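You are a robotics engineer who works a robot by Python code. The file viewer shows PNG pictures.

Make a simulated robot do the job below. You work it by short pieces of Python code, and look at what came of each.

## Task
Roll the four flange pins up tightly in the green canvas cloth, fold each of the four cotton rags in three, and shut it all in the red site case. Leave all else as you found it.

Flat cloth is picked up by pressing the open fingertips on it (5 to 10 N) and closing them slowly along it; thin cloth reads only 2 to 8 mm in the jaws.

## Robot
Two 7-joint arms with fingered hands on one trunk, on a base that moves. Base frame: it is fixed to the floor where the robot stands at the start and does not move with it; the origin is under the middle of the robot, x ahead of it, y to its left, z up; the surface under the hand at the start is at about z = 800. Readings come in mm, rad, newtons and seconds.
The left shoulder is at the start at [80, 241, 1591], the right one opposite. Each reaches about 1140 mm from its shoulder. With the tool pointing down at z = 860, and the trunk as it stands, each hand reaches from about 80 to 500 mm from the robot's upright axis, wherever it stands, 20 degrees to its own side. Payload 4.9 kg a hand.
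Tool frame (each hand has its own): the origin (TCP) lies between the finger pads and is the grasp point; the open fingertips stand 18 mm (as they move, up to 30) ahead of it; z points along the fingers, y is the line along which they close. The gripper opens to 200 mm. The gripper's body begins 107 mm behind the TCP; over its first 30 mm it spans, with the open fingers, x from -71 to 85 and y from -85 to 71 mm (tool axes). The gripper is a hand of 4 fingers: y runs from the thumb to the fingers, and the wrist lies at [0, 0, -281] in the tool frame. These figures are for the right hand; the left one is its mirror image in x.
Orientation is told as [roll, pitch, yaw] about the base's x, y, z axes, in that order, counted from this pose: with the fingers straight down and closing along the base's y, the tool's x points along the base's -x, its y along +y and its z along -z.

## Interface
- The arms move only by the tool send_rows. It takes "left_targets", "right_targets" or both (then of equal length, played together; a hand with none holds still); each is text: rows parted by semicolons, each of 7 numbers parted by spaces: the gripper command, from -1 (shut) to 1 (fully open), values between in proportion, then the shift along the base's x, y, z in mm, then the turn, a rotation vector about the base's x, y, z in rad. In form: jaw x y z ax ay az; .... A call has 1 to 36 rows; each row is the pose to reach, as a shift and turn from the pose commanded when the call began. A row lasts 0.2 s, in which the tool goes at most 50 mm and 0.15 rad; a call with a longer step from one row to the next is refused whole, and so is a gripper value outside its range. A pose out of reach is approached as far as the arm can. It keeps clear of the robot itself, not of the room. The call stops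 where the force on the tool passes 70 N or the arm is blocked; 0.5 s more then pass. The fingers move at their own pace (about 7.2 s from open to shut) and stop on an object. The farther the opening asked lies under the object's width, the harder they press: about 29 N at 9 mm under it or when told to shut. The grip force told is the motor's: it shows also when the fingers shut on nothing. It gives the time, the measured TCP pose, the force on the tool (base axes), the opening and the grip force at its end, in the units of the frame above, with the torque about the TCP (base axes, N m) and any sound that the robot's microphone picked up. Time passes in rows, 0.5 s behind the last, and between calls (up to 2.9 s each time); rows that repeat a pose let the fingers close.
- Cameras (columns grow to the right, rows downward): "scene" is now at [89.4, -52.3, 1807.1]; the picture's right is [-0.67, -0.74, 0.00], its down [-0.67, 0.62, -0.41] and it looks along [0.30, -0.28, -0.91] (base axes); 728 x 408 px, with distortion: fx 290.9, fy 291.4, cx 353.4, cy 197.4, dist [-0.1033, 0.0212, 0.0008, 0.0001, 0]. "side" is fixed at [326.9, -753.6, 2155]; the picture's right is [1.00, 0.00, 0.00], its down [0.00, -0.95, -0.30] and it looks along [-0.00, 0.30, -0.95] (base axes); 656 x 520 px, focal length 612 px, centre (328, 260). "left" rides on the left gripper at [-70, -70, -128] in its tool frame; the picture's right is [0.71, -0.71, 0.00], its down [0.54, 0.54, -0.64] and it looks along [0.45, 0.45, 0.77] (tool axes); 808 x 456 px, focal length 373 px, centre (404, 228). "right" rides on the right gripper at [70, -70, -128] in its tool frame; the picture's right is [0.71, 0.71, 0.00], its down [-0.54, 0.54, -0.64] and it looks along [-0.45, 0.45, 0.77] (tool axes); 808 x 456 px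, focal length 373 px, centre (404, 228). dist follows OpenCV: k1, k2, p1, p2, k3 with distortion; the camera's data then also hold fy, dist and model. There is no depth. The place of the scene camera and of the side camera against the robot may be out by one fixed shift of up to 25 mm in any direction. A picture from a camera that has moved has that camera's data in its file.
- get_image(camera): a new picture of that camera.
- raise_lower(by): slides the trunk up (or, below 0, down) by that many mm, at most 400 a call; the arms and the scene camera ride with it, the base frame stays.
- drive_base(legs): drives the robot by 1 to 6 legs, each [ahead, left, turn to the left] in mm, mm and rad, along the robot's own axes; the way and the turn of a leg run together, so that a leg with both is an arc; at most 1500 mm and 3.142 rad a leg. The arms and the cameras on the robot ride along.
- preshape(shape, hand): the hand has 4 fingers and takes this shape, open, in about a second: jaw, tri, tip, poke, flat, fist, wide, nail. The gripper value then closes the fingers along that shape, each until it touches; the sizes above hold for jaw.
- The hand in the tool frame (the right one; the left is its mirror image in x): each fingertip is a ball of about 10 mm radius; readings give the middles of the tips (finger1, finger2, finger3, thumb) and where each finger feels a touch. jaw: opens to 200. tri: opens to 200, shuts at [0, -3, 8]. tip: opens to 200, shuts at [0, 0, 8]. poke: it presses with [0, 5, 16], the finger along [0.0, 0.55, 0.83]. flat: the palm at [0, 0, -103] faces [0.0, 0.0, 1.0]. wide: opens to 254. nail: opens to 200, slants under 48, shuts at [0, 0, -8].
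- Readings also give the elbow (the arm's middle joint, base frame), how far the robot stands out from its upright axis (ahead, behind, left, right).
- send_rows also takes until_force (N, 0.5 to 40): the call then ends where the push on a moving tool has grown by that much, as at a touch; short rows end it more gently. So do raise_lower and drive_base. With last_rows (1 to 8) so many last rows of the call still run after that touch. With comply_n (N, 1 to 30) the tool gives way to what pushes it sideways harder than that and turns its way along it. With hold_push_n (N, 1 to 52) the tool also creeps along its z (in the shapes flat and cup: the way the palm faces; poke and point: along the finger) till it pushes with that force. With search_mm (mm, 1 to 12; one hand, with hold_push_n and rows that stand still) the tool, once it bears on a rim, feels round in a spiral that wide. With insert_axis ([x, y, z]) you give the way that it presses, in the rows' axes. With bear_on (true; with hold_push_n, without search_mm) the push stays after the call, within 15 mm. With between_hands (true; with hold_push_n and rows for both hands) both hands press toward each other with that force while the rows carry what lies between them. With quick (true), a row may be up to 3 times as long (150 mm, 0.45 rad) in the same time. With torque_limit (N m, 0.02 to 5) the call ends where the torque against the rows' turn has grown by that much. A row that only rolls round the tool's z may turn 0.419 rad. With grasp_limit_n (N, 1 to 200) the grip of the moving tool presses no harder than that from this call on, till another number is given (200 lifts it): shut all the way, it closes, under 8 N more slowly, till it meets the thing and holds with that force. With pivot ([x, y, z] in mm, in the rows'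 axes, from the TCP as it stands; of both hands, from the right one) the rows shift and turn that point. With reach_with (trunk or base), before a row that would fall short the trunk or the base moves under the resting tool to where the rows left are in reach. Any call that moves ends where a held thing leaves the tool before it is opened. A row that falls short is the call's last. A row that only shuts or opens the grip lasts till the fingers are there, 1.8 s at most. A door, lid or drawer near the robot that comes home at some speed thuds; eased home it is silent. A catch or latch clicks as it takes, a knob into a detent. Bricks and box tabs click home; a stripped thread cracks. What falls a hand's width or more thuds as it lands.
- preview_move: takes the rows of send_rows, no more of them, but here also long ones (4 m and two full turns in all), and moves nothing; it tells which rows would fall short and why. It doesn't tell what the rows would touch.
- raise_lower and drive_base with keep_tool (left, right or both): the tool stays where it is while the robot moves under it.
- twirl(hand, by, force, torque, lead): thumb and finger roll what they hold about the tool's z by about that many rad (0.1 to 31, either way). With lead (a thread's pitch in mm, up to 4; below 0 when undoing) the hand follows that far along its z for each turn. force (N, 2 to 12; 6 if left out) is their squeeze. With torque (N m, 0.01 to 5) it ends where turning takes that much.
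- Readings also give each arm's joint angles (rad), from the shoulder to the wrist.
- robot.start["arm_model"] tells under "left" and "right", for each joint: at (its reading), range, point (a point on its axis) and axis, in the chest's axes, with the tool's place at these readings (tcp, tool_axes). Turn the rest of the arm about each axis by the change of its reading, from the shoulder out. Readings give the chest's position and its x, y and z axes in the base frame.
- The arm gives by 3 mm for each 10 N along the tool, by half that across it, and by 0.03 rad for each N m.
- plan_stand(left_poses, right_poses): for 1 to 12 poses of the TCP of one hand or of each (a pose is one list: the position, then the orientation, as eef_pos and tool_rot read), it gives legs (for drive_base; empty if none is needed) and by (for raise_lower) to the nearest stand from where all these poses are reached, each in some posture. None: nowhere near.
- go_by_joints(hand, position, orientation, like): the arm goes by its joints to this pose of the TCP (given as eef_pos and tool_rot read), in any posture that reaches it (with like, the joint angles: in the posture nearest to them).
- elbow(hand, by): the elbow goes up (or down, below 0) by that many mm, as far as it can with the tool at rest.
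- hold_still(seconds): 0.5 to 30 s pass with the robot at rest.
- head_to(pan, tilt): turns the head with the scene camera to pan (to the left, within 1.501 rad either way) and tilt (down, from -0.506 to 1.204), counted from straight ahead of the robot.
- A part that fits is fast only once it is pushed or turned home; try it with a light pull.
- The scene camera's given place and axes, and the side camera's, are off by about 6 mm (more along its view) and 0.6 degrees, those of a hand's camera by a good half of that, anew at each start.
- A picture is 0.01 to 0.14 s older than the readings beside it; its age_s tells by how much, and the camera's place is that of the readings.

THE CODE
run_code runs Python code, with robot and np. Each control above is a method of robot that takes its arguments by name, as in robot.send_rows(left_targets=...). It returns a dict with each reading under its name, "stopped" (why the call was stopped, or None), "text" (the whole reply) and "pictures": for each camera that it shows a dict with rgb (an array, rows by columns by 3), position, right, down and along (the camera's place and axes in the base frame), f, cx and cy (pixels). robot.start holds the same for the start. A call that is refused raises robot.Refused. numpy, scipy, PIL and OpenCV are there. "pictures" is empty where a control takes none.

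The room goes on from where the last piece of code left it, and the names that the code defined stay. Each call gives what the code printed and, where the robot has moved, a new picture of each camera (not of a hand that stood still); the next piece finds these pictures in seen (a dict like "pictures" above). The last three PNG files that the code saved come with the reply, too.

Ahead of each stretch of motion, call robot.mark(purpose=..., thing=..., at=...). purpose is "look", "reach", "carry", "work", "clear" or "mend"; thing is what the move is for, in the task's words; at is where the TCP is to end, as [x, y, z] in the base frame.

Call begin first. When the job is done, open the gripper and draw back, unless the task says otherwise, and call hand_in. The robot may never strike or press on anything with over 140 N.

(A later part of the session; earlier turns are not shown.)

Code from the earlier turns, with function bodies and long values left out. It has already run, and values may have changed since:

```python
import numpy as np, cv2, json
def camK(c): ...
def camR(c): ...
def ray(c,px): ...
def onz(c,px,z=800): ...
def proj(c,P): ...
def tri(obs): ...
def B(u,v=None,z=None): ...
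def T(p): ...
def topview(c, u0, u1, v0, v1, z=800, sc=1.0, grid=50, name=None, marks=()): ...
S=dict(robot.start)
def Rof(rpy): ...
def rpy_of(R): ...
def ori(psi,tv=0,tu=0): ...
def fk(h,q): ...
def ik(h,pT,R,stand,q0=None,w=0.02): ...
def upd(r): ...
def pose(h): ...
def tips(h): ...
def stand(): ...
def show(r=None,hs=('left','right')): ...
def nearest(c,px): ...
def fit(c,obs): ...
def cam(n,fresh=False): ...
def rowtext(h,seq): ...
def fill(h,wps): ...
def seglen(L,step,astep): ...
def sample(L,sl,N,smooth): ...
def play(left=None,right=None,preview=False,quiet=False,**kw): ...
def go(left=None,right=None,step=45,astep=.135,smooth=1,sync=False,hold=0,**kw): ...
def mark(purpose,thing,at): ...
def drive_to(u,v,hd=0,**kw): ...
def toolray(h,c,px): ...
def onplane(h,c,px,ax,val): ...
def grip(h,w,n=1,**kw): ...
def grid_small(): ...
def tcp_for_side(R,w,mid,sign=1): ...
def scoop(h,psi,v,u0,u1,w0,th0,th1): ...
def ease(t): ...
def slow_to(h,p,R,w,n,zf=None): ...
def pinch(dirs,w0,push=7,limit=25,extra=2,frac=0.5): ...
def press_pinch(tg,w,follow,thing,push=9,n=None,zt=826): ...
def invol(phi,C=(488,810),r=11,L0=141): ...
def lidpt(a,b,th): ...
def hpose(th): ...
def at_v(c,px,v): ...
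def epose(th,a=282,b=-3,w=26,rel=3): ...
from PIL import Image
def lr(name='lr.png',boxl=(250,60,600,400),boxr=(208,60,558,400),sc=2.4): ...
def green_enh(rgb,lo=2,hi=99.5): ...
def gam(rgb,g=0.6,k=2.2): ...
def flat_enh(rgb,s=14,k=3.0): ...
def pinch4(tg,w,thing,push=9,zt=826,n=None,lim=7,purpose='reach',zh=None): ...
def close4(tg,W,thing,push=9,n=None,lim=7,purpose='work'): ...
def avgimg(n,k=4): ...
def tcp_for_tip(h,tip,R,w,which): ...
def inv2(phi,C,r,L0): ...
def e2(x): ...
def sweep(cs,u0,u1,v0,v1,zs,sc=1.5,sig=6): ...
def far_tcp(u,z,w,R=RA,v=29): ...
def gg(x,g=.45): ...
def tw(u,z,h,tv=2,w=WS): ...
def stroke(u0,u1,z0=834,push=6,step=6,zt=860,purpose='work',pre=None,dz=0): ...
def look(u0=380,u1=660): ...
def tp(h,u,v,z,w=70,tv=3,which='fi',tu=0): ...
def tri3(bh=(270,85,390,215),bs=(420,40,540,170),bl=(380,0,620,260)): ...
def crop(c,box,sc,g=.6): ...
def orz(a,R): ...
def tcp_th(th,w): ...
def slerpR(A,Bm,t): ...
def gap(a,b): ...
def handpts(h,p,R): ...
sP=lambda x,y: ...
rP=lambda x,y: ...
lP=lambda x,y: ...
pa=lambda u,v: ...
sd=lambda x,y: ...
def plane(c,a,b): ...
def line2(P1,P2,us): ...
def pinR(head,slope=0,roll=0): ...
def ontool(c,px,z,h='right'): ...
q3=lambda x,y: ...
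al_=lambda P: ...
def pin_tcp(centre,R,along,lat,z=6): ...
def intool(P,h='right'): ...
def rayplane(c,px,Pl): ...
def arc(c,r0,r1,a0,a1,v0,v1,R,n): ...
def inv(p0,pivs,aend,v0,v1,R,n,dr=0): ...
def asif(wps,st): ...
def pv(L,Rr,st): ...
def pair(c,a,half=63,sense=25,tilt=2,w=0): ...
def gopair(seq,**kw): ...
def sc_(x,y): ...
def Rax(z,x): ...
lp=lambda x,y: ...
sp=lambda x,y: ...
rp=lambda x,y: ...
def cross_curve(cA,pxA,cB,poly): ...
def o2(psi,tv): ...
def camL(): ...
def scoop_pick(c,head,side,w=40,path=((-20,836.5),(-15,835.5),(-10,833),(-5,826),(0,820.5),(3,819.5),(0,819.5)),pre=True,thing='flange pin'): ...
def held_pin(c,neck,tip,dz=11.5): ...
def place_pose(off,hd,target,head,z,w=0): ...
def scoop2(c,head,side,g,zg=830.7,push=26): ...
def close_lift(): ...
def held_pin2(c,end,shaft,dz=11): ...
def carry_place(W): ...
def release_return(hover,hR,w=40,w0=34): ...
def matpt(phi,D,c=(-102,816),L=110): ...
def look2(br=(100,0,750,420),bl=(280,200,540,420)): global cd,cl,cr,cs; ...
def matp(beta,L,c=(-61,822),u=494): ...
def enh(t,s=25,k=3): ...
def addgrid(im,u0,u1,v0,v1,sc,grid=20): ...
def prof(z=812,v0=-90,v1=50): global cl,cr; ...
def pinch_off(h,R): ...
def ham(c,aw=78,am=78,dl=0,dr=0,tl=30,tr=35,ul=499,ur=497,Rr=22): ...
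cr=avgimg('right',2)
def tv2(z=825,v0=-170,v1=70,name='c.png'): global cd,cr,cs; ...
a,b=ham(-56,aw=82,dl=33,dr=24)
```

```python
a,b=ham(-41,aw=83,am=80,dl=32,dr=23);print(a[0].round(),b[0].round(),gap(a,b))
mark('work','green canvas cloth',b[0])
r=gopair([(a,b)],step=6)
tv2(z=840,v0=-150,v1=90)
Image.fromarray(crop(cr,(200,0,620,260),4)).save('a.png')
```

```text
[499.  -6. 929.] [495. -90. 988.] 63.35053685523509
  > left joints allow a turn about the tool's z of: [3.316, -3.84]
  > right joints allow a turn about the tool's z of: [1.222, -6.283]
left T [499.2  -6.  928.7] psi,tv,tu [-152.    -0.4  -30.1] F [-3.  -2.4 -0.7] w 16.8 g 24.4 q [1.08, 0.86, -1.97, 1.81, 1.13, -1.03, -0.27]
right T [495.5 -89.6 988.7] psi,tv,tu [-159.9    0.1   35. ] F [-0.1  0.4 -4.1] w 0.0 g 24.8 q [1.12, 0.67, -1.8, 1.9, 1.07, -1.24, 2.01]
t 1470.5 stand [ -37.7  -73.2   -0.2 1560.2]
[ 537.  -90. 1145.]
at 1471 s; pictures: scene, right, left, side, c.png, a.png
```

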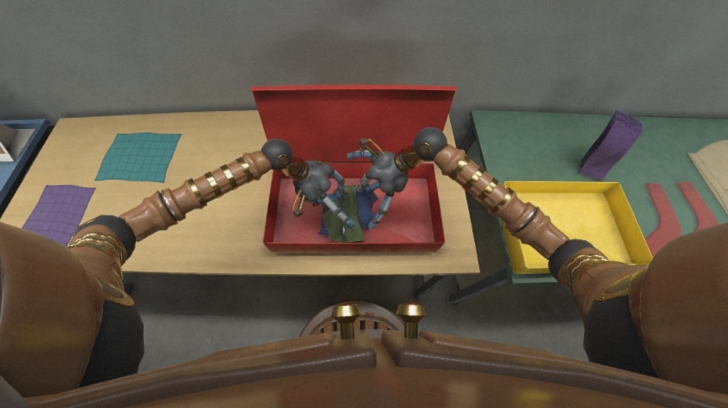

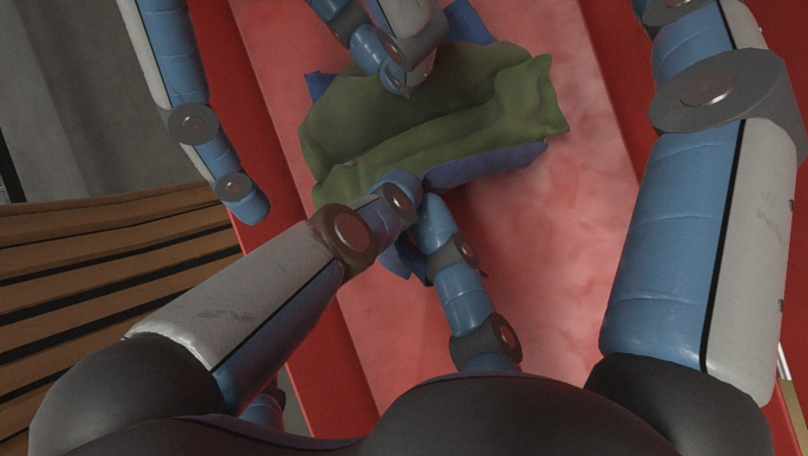

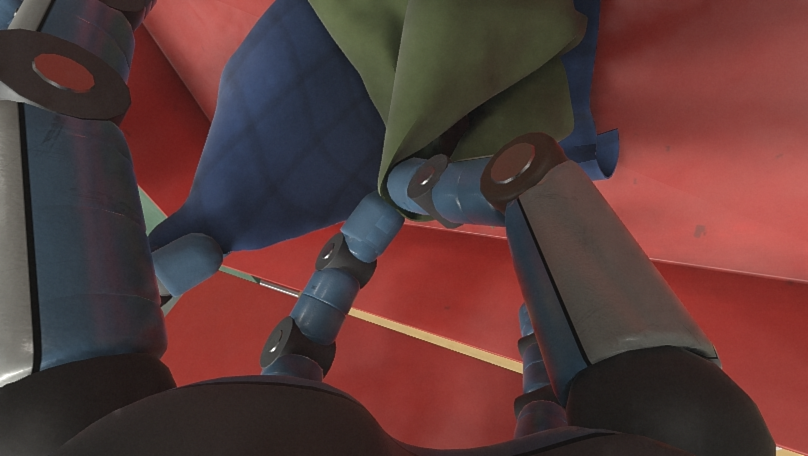

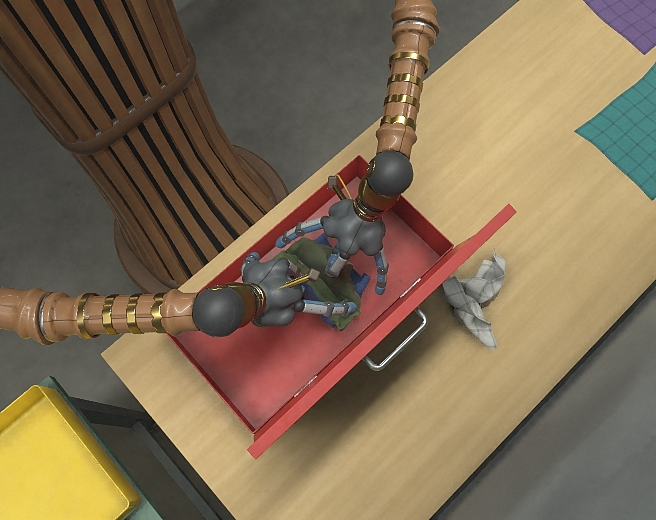

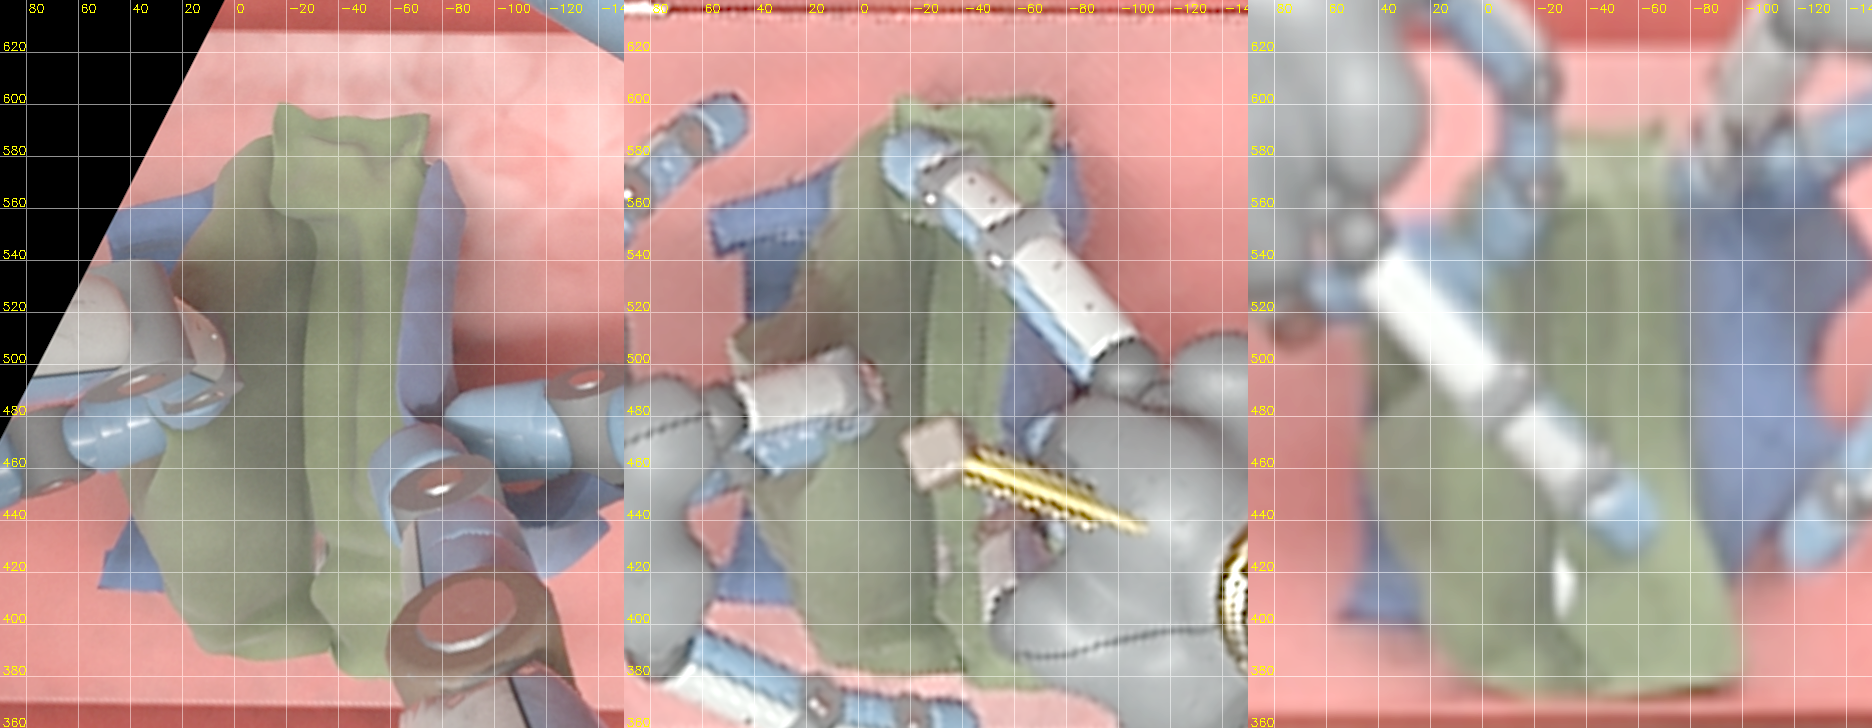

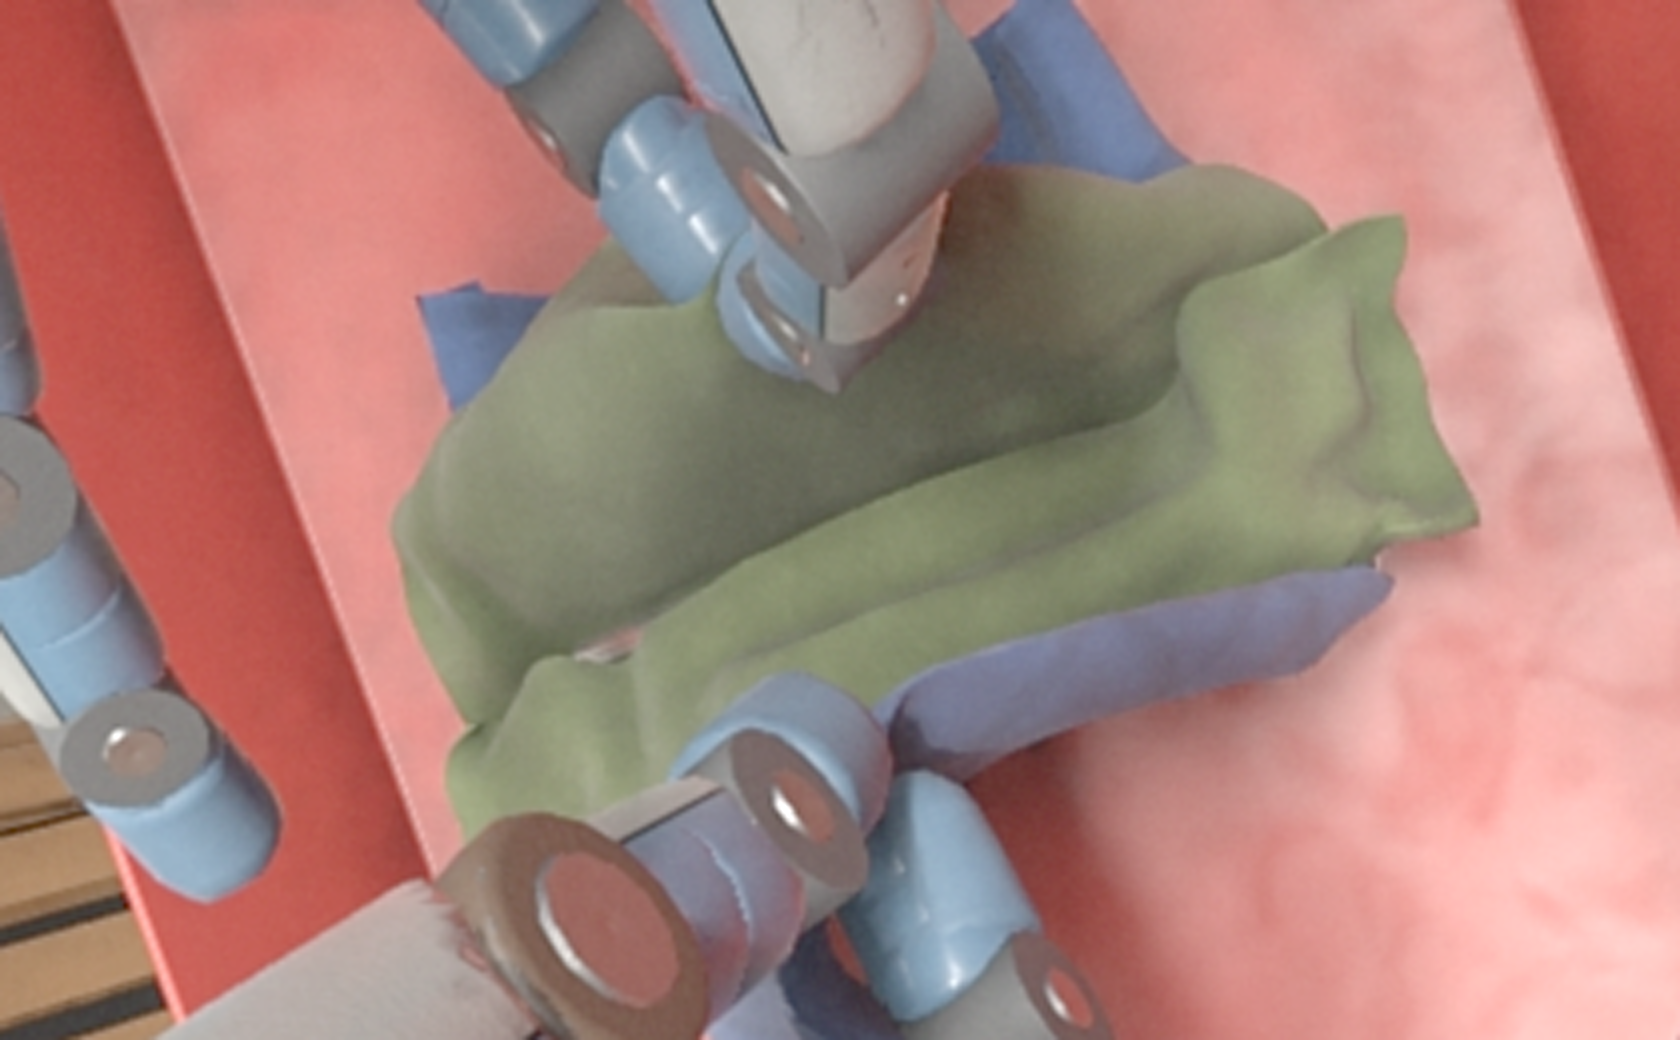

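```python
a,b=ham(-25,aw=85,am=83,dl=35,dr=23);print(a[0].round(),b[0].round(),gap(a,b))
mark('work','green canvas cloth',b[0])
r=gopair([(a,b)],step=6)
tv2(z=840,v0=-130,v1=110)
Image.fromarray(crop(cr,(200,0,620,260),4)).save('a.png')
```

```text
[499.   5. 916.] [ 495.  -68. 1005.] 58.94110523071937
  > left joints allow a turn about the tool's z of: [2.967, -4.538]
  > right joints allow a turn about the tool's z of: [1.222, -6.283]
left T [499.9   5.1 916.4] psi,tv,tu [-151.9    0.1  -29.9] F [-2.  -1.3 -2.1] w 16.8 g 23.9 q [1.09, 0.86, -1.98, 1.78, 1.16, -1.02, -0.31]
right T [ 494.6  -68.  1004.8] psi,tv,tu [-159.9    0.    34.9] F [ 0.1 -0.1 -3.6] w 0.0 g 24.5 q [1.06, 0.66, -1.76, 1.92, 1.05, -1.26, 2.06]
t 1472.7 stand [ -37.7  -73.2   -0.2 1560.2]
[ 536.  -68. 1161.]
at 1473 s; pictures: scene, right, left, side, c.png, a.png
```

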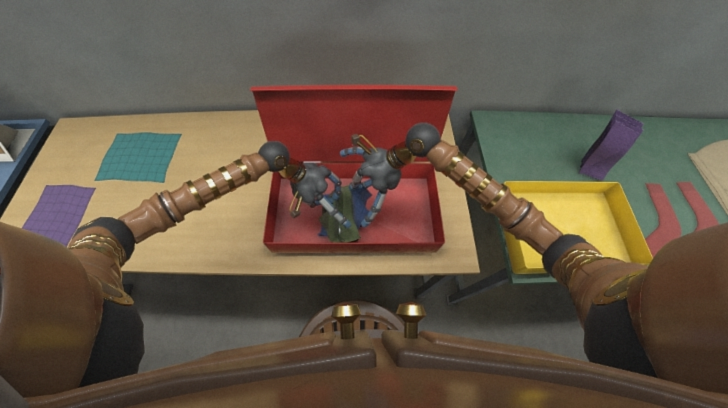

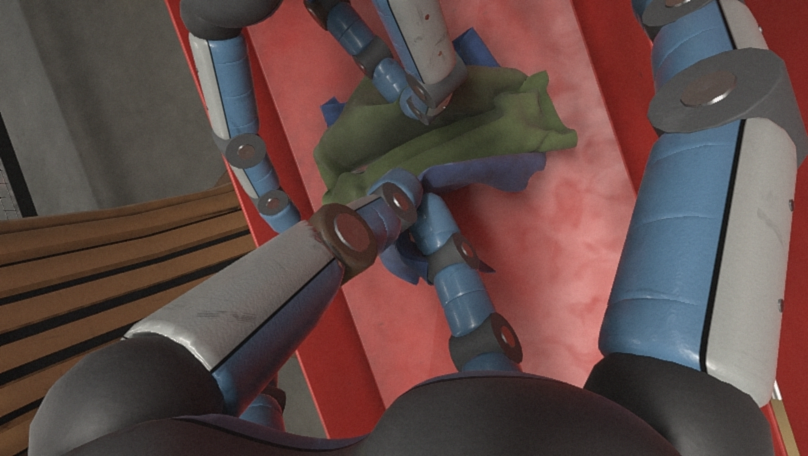

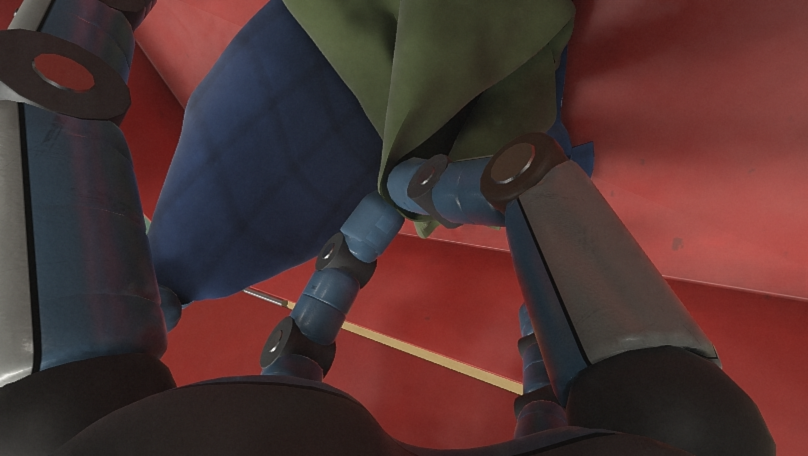

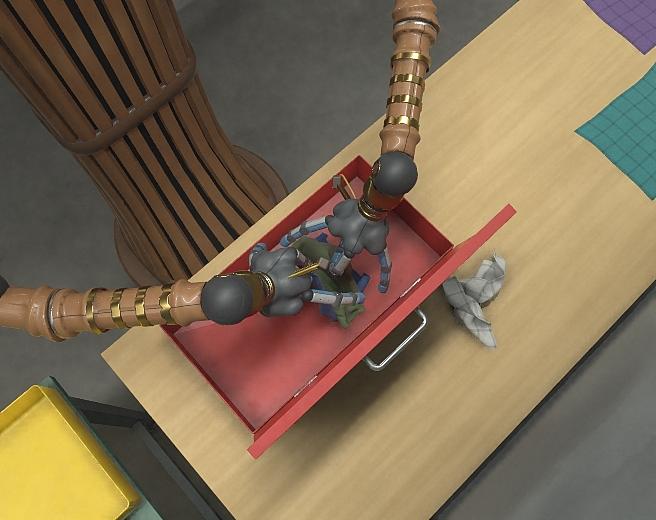

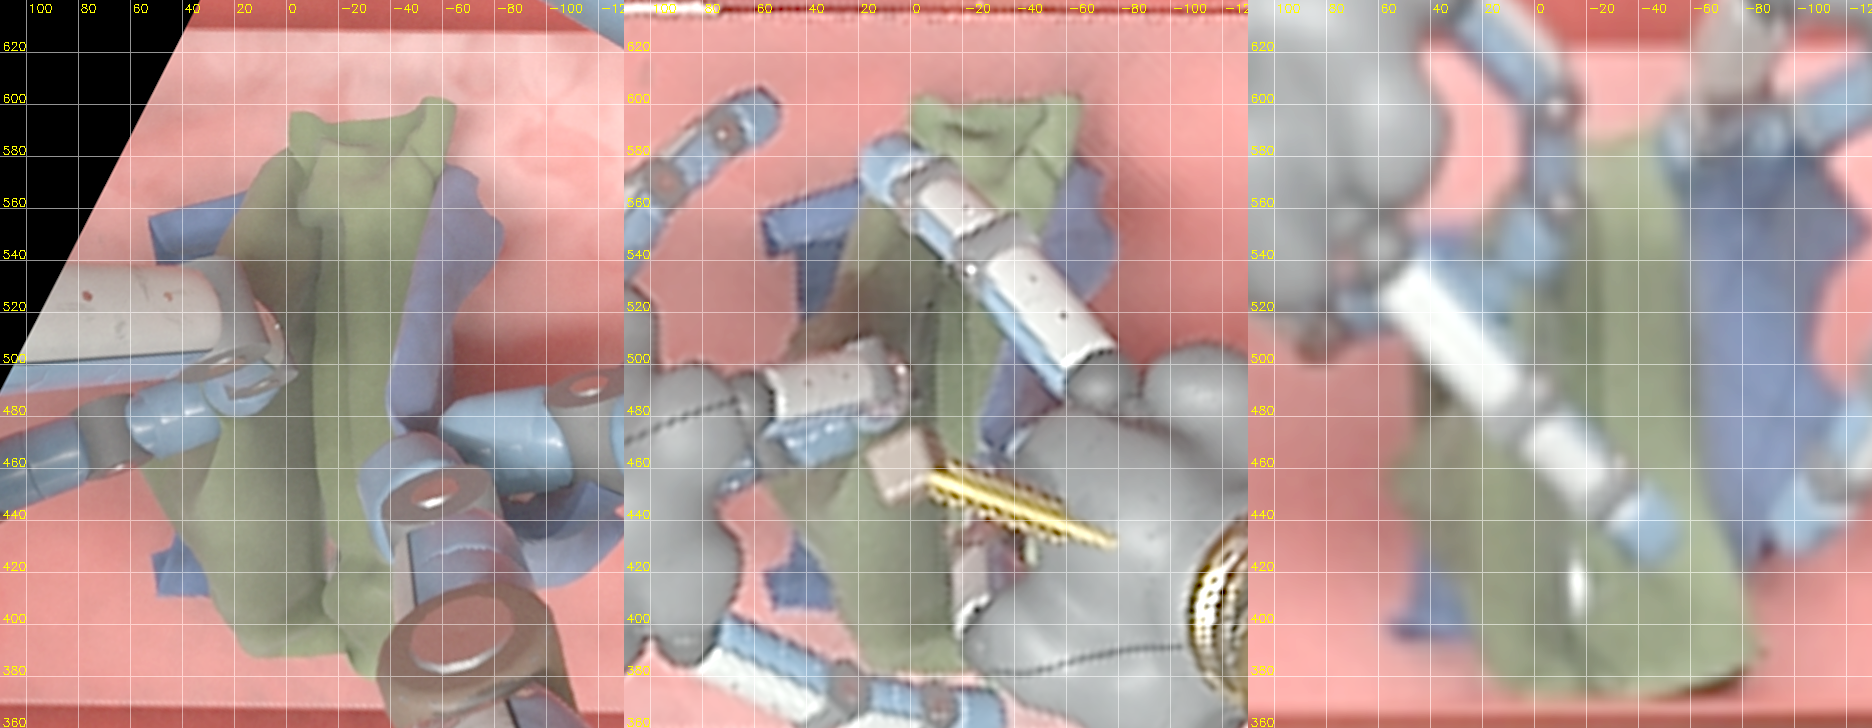

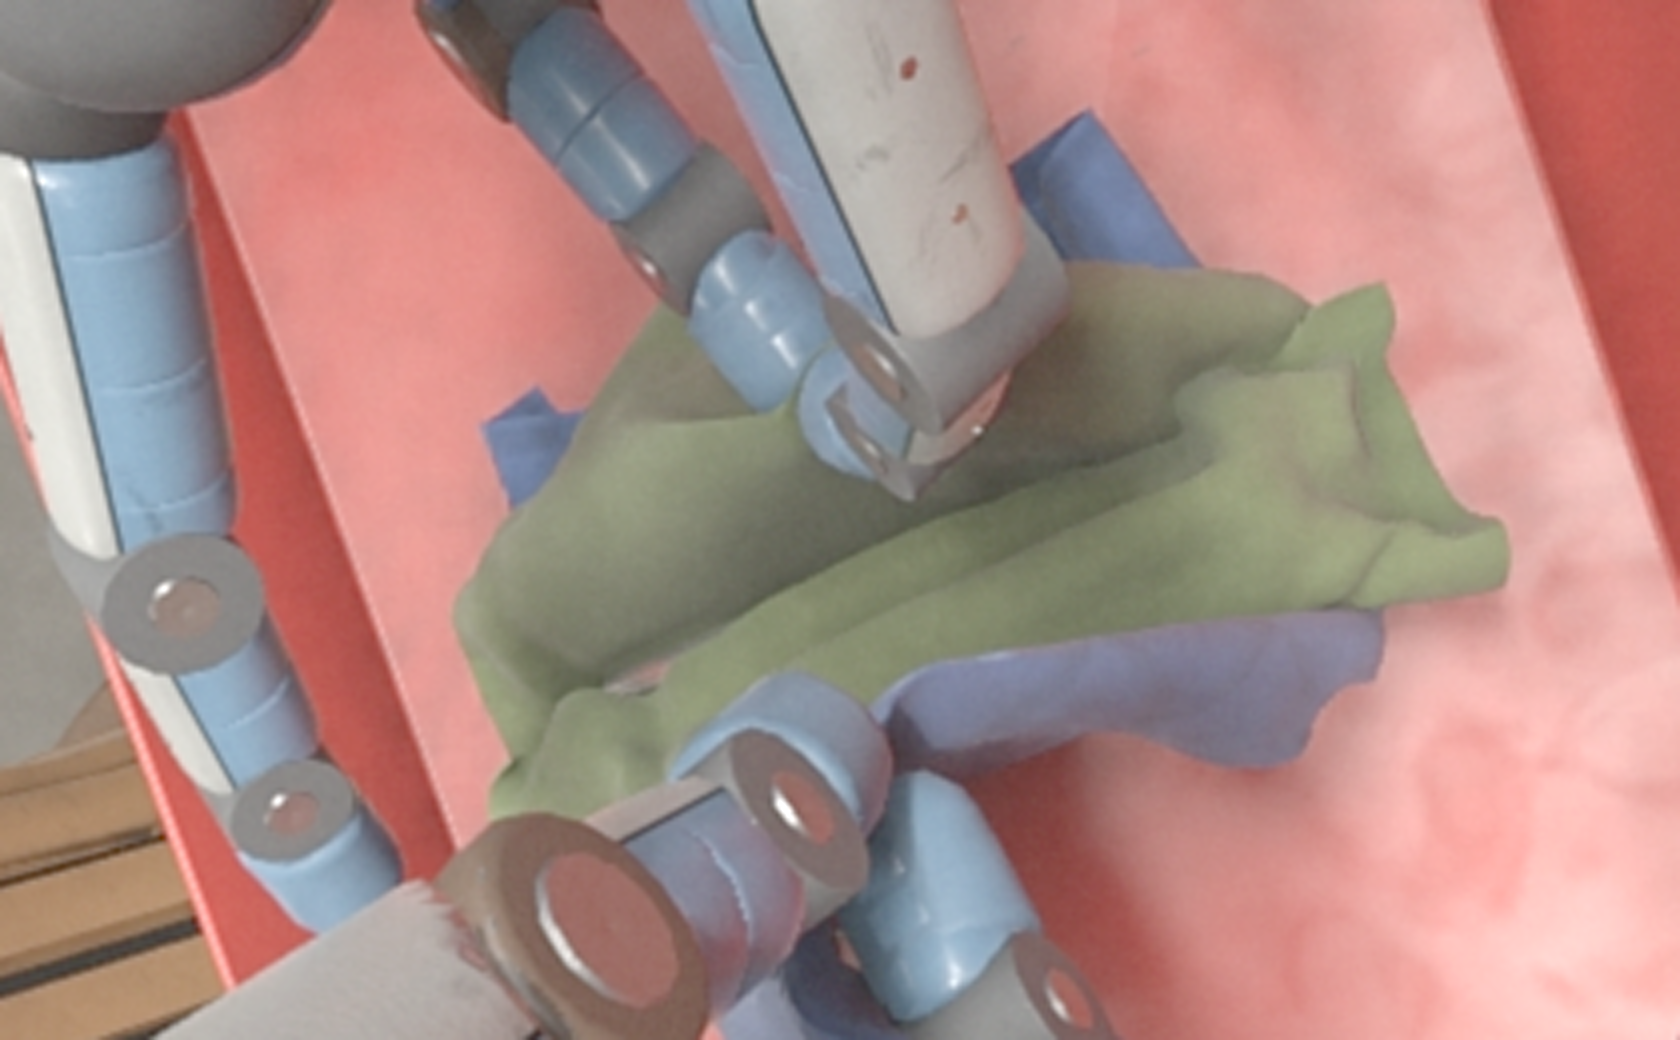

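```python
a,b=ham(-10,aw=87,am=88,dl=37,dr=23,tl=38);print(a[0].round(),b[0].round(),gap(a,b))
mark('work','green canvas cloth',b[0])
r=gopair([(a,b)],step=6,astep=.05)
tv2(z=840,v0=-110,v1=130)
Image.fromarray(crop(cr,(200,0,620,260),4)).save('a.png')
cl=camL();Image.fromarray(crop(cl,(100,0,700,300),3)).save('b.png')
```

```text
[499.  17. 903.] [ 495.  -39. 1021.] 64.12103144273244
  > left joints allow a turn about the tool's z of: [2.443, -4.538]
  > right joints allow a turn about the tool's z of: [1.047, -6.283]
left T [499.2  16.5 903.4] psi,tv,tu [-151.9    0.1  -37.9] F [-2.5 -0.5  0. ] w 16.8 g 23.6 q [1.18, 0.83, -2.0, 1.7, 1.33, -0.93, -0.55]
right T [ 495.2  -39.2 1021.2] psi,tv,tu [-160.4   -0.1   34.8] F [ 0.2 -0.8 -3.3] w 0.0 g 24.3 q [0.98, 0.66, -1.72, 1.94, 1.03, -1.28, 2.14]
t 1475.1 stand [ -37.7  -73.2   -0.2 1560.4]
[ 537.  -39. 1178.]
at 1476 s; pictures: scene, right, left, side, c.png, a.png, b.png
```

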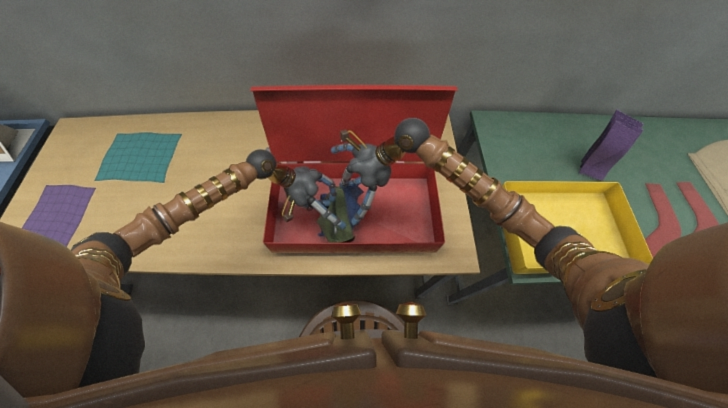

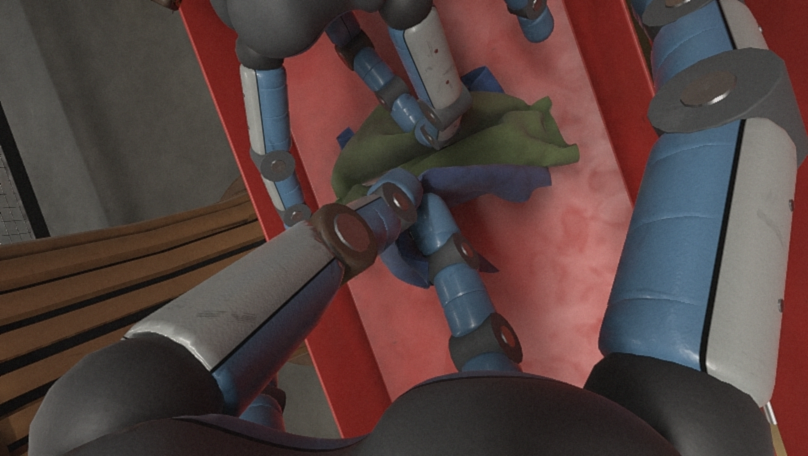

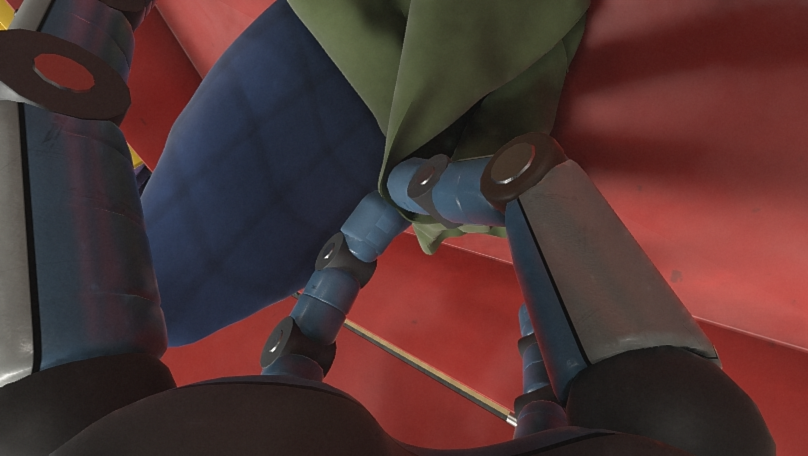

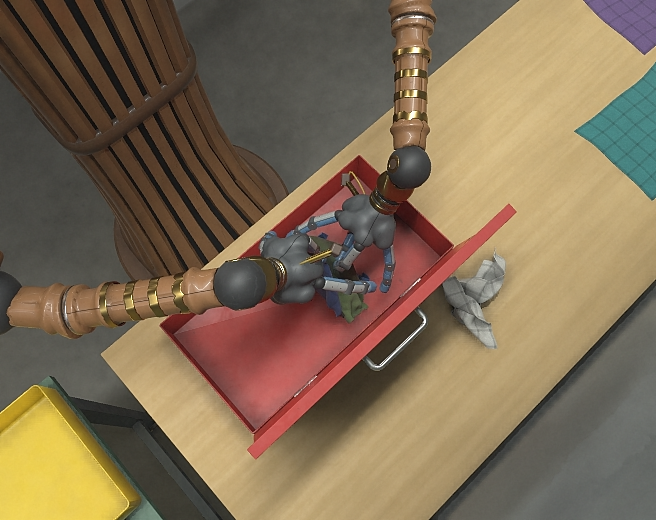

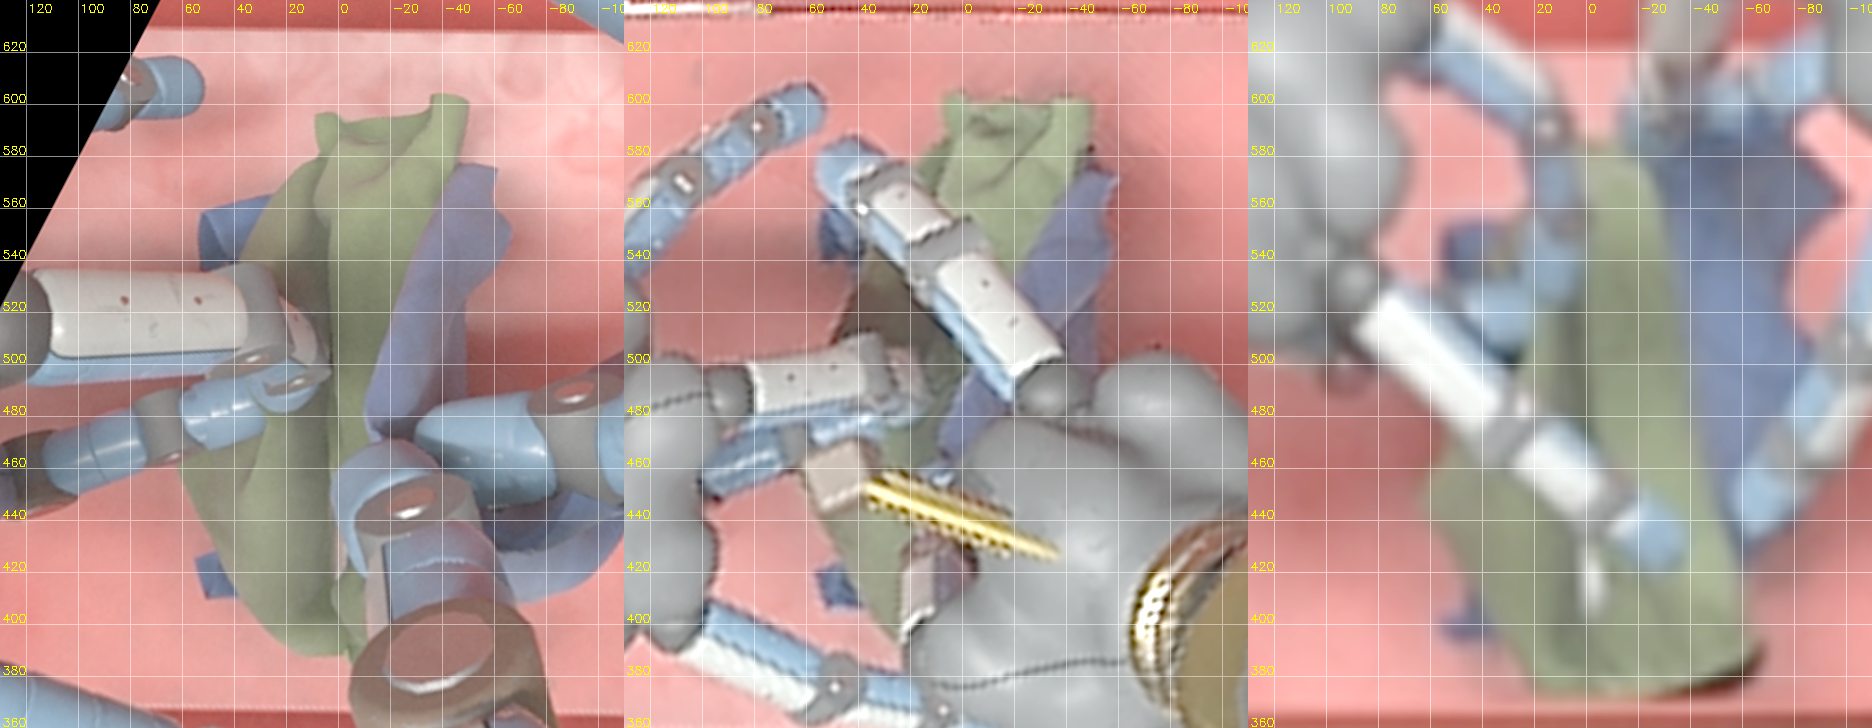

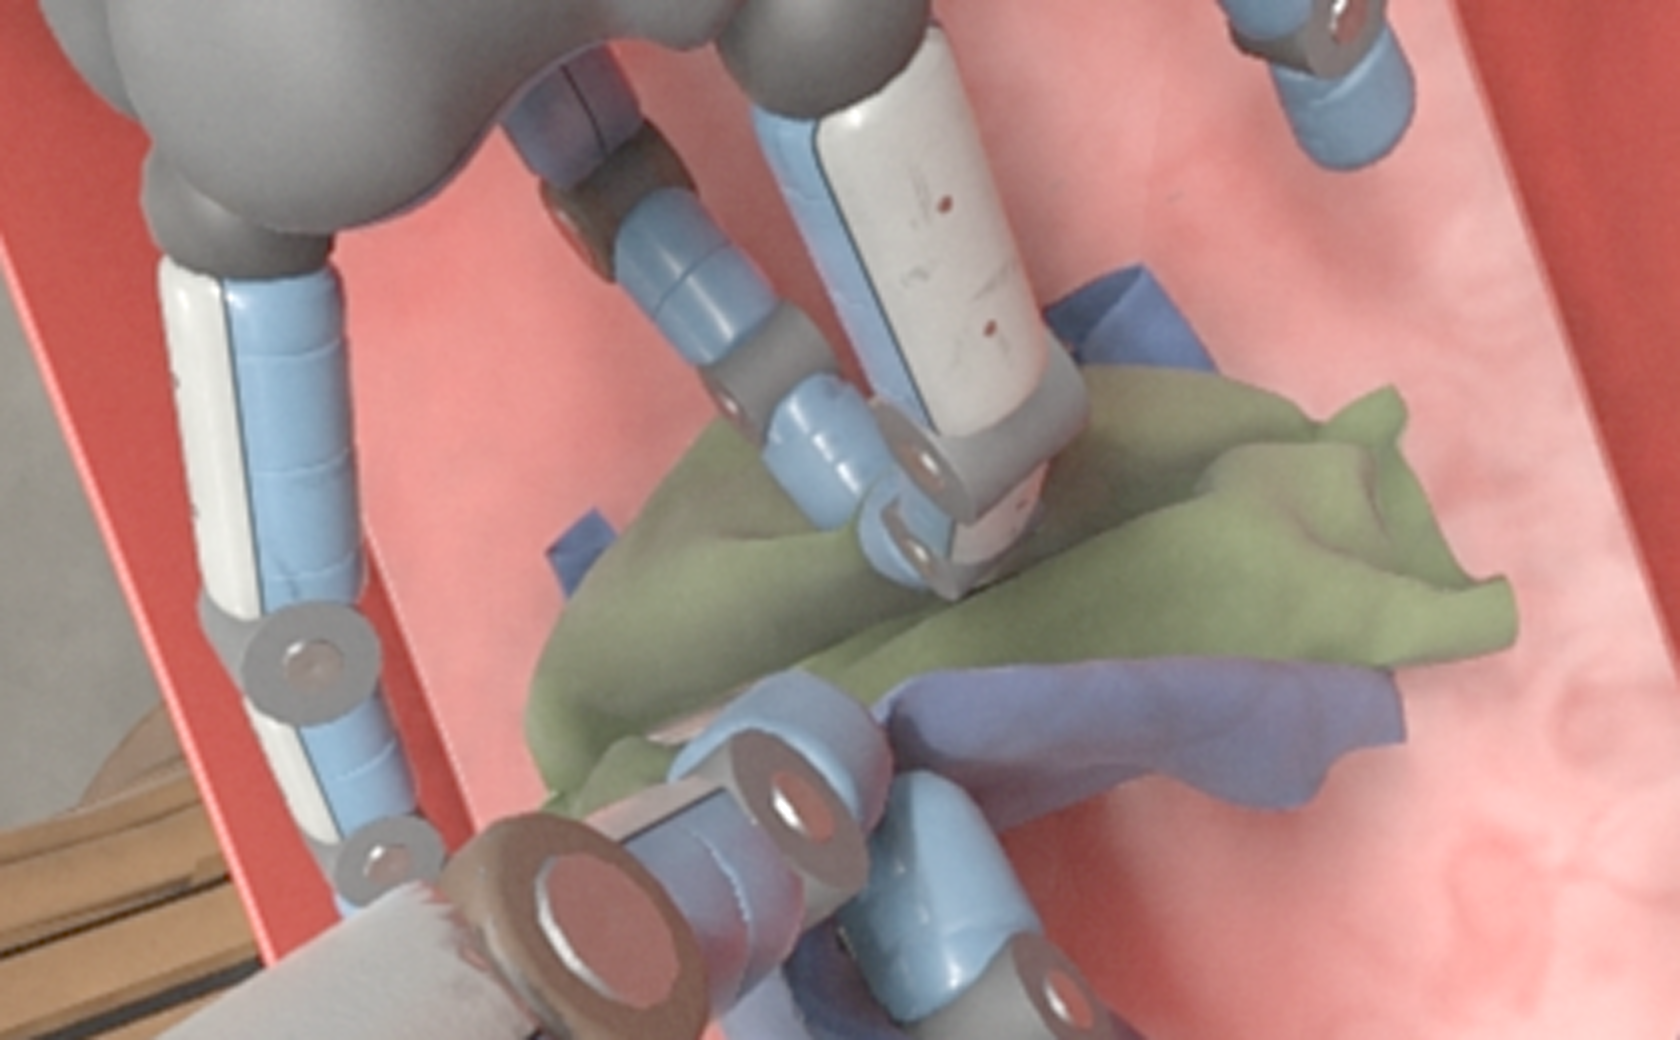

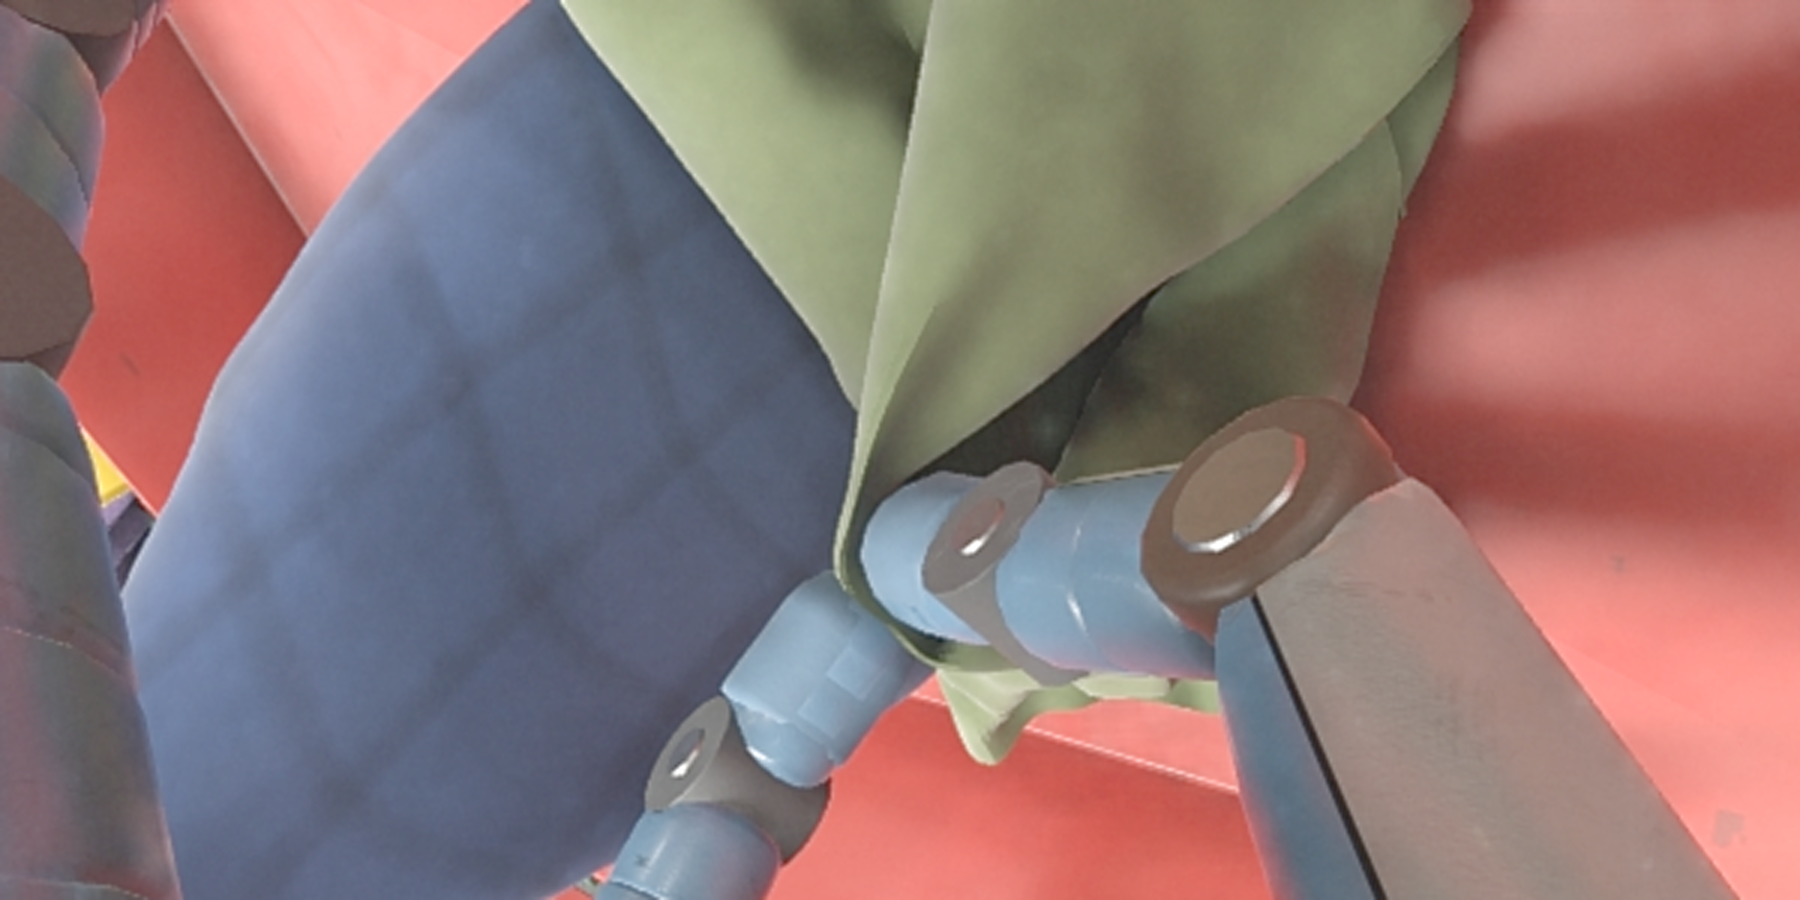

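```python
def onv(c,px,v):
    o=T(c['position']);p=T(onz(c,px,800));d=p-o;return o+d*(v-o[1])/d[1]
print(T(cl['position']).round())
for px in [(286.7,0),(335,67),(375,115),(385,135)]:
    print(px,[onv(cl,px,v).round() for v in (-30,-42)])
cs=avgimg('scene',12);cd=avgimg('side',12)
Image.fromarray(np.hstack([crop(cs,(305,175,385,255),11,.5),crop(cd,(290,235,380,335),8.8,.5)])).save('a.png')
cl=camL();Image.fromarray(crop(cl,(230,0,630,150),4.5,.55)).save('b.png')
```

```text
[404. 117. 987.]
(286.7, 0) [array([416., -30., 878.]), array([417., -42., 869.])]
(335, 67) [array([448., -30., 867.]), array([452., -42., 857.])]
(375, 115) [array([481., -30., 853.]), array([487., -42., 842.])]
(385, 135) [array([494., -30., 851.]), array([502., -42., 840.])]
at 1476 s; pictures: a.png, b.png
```

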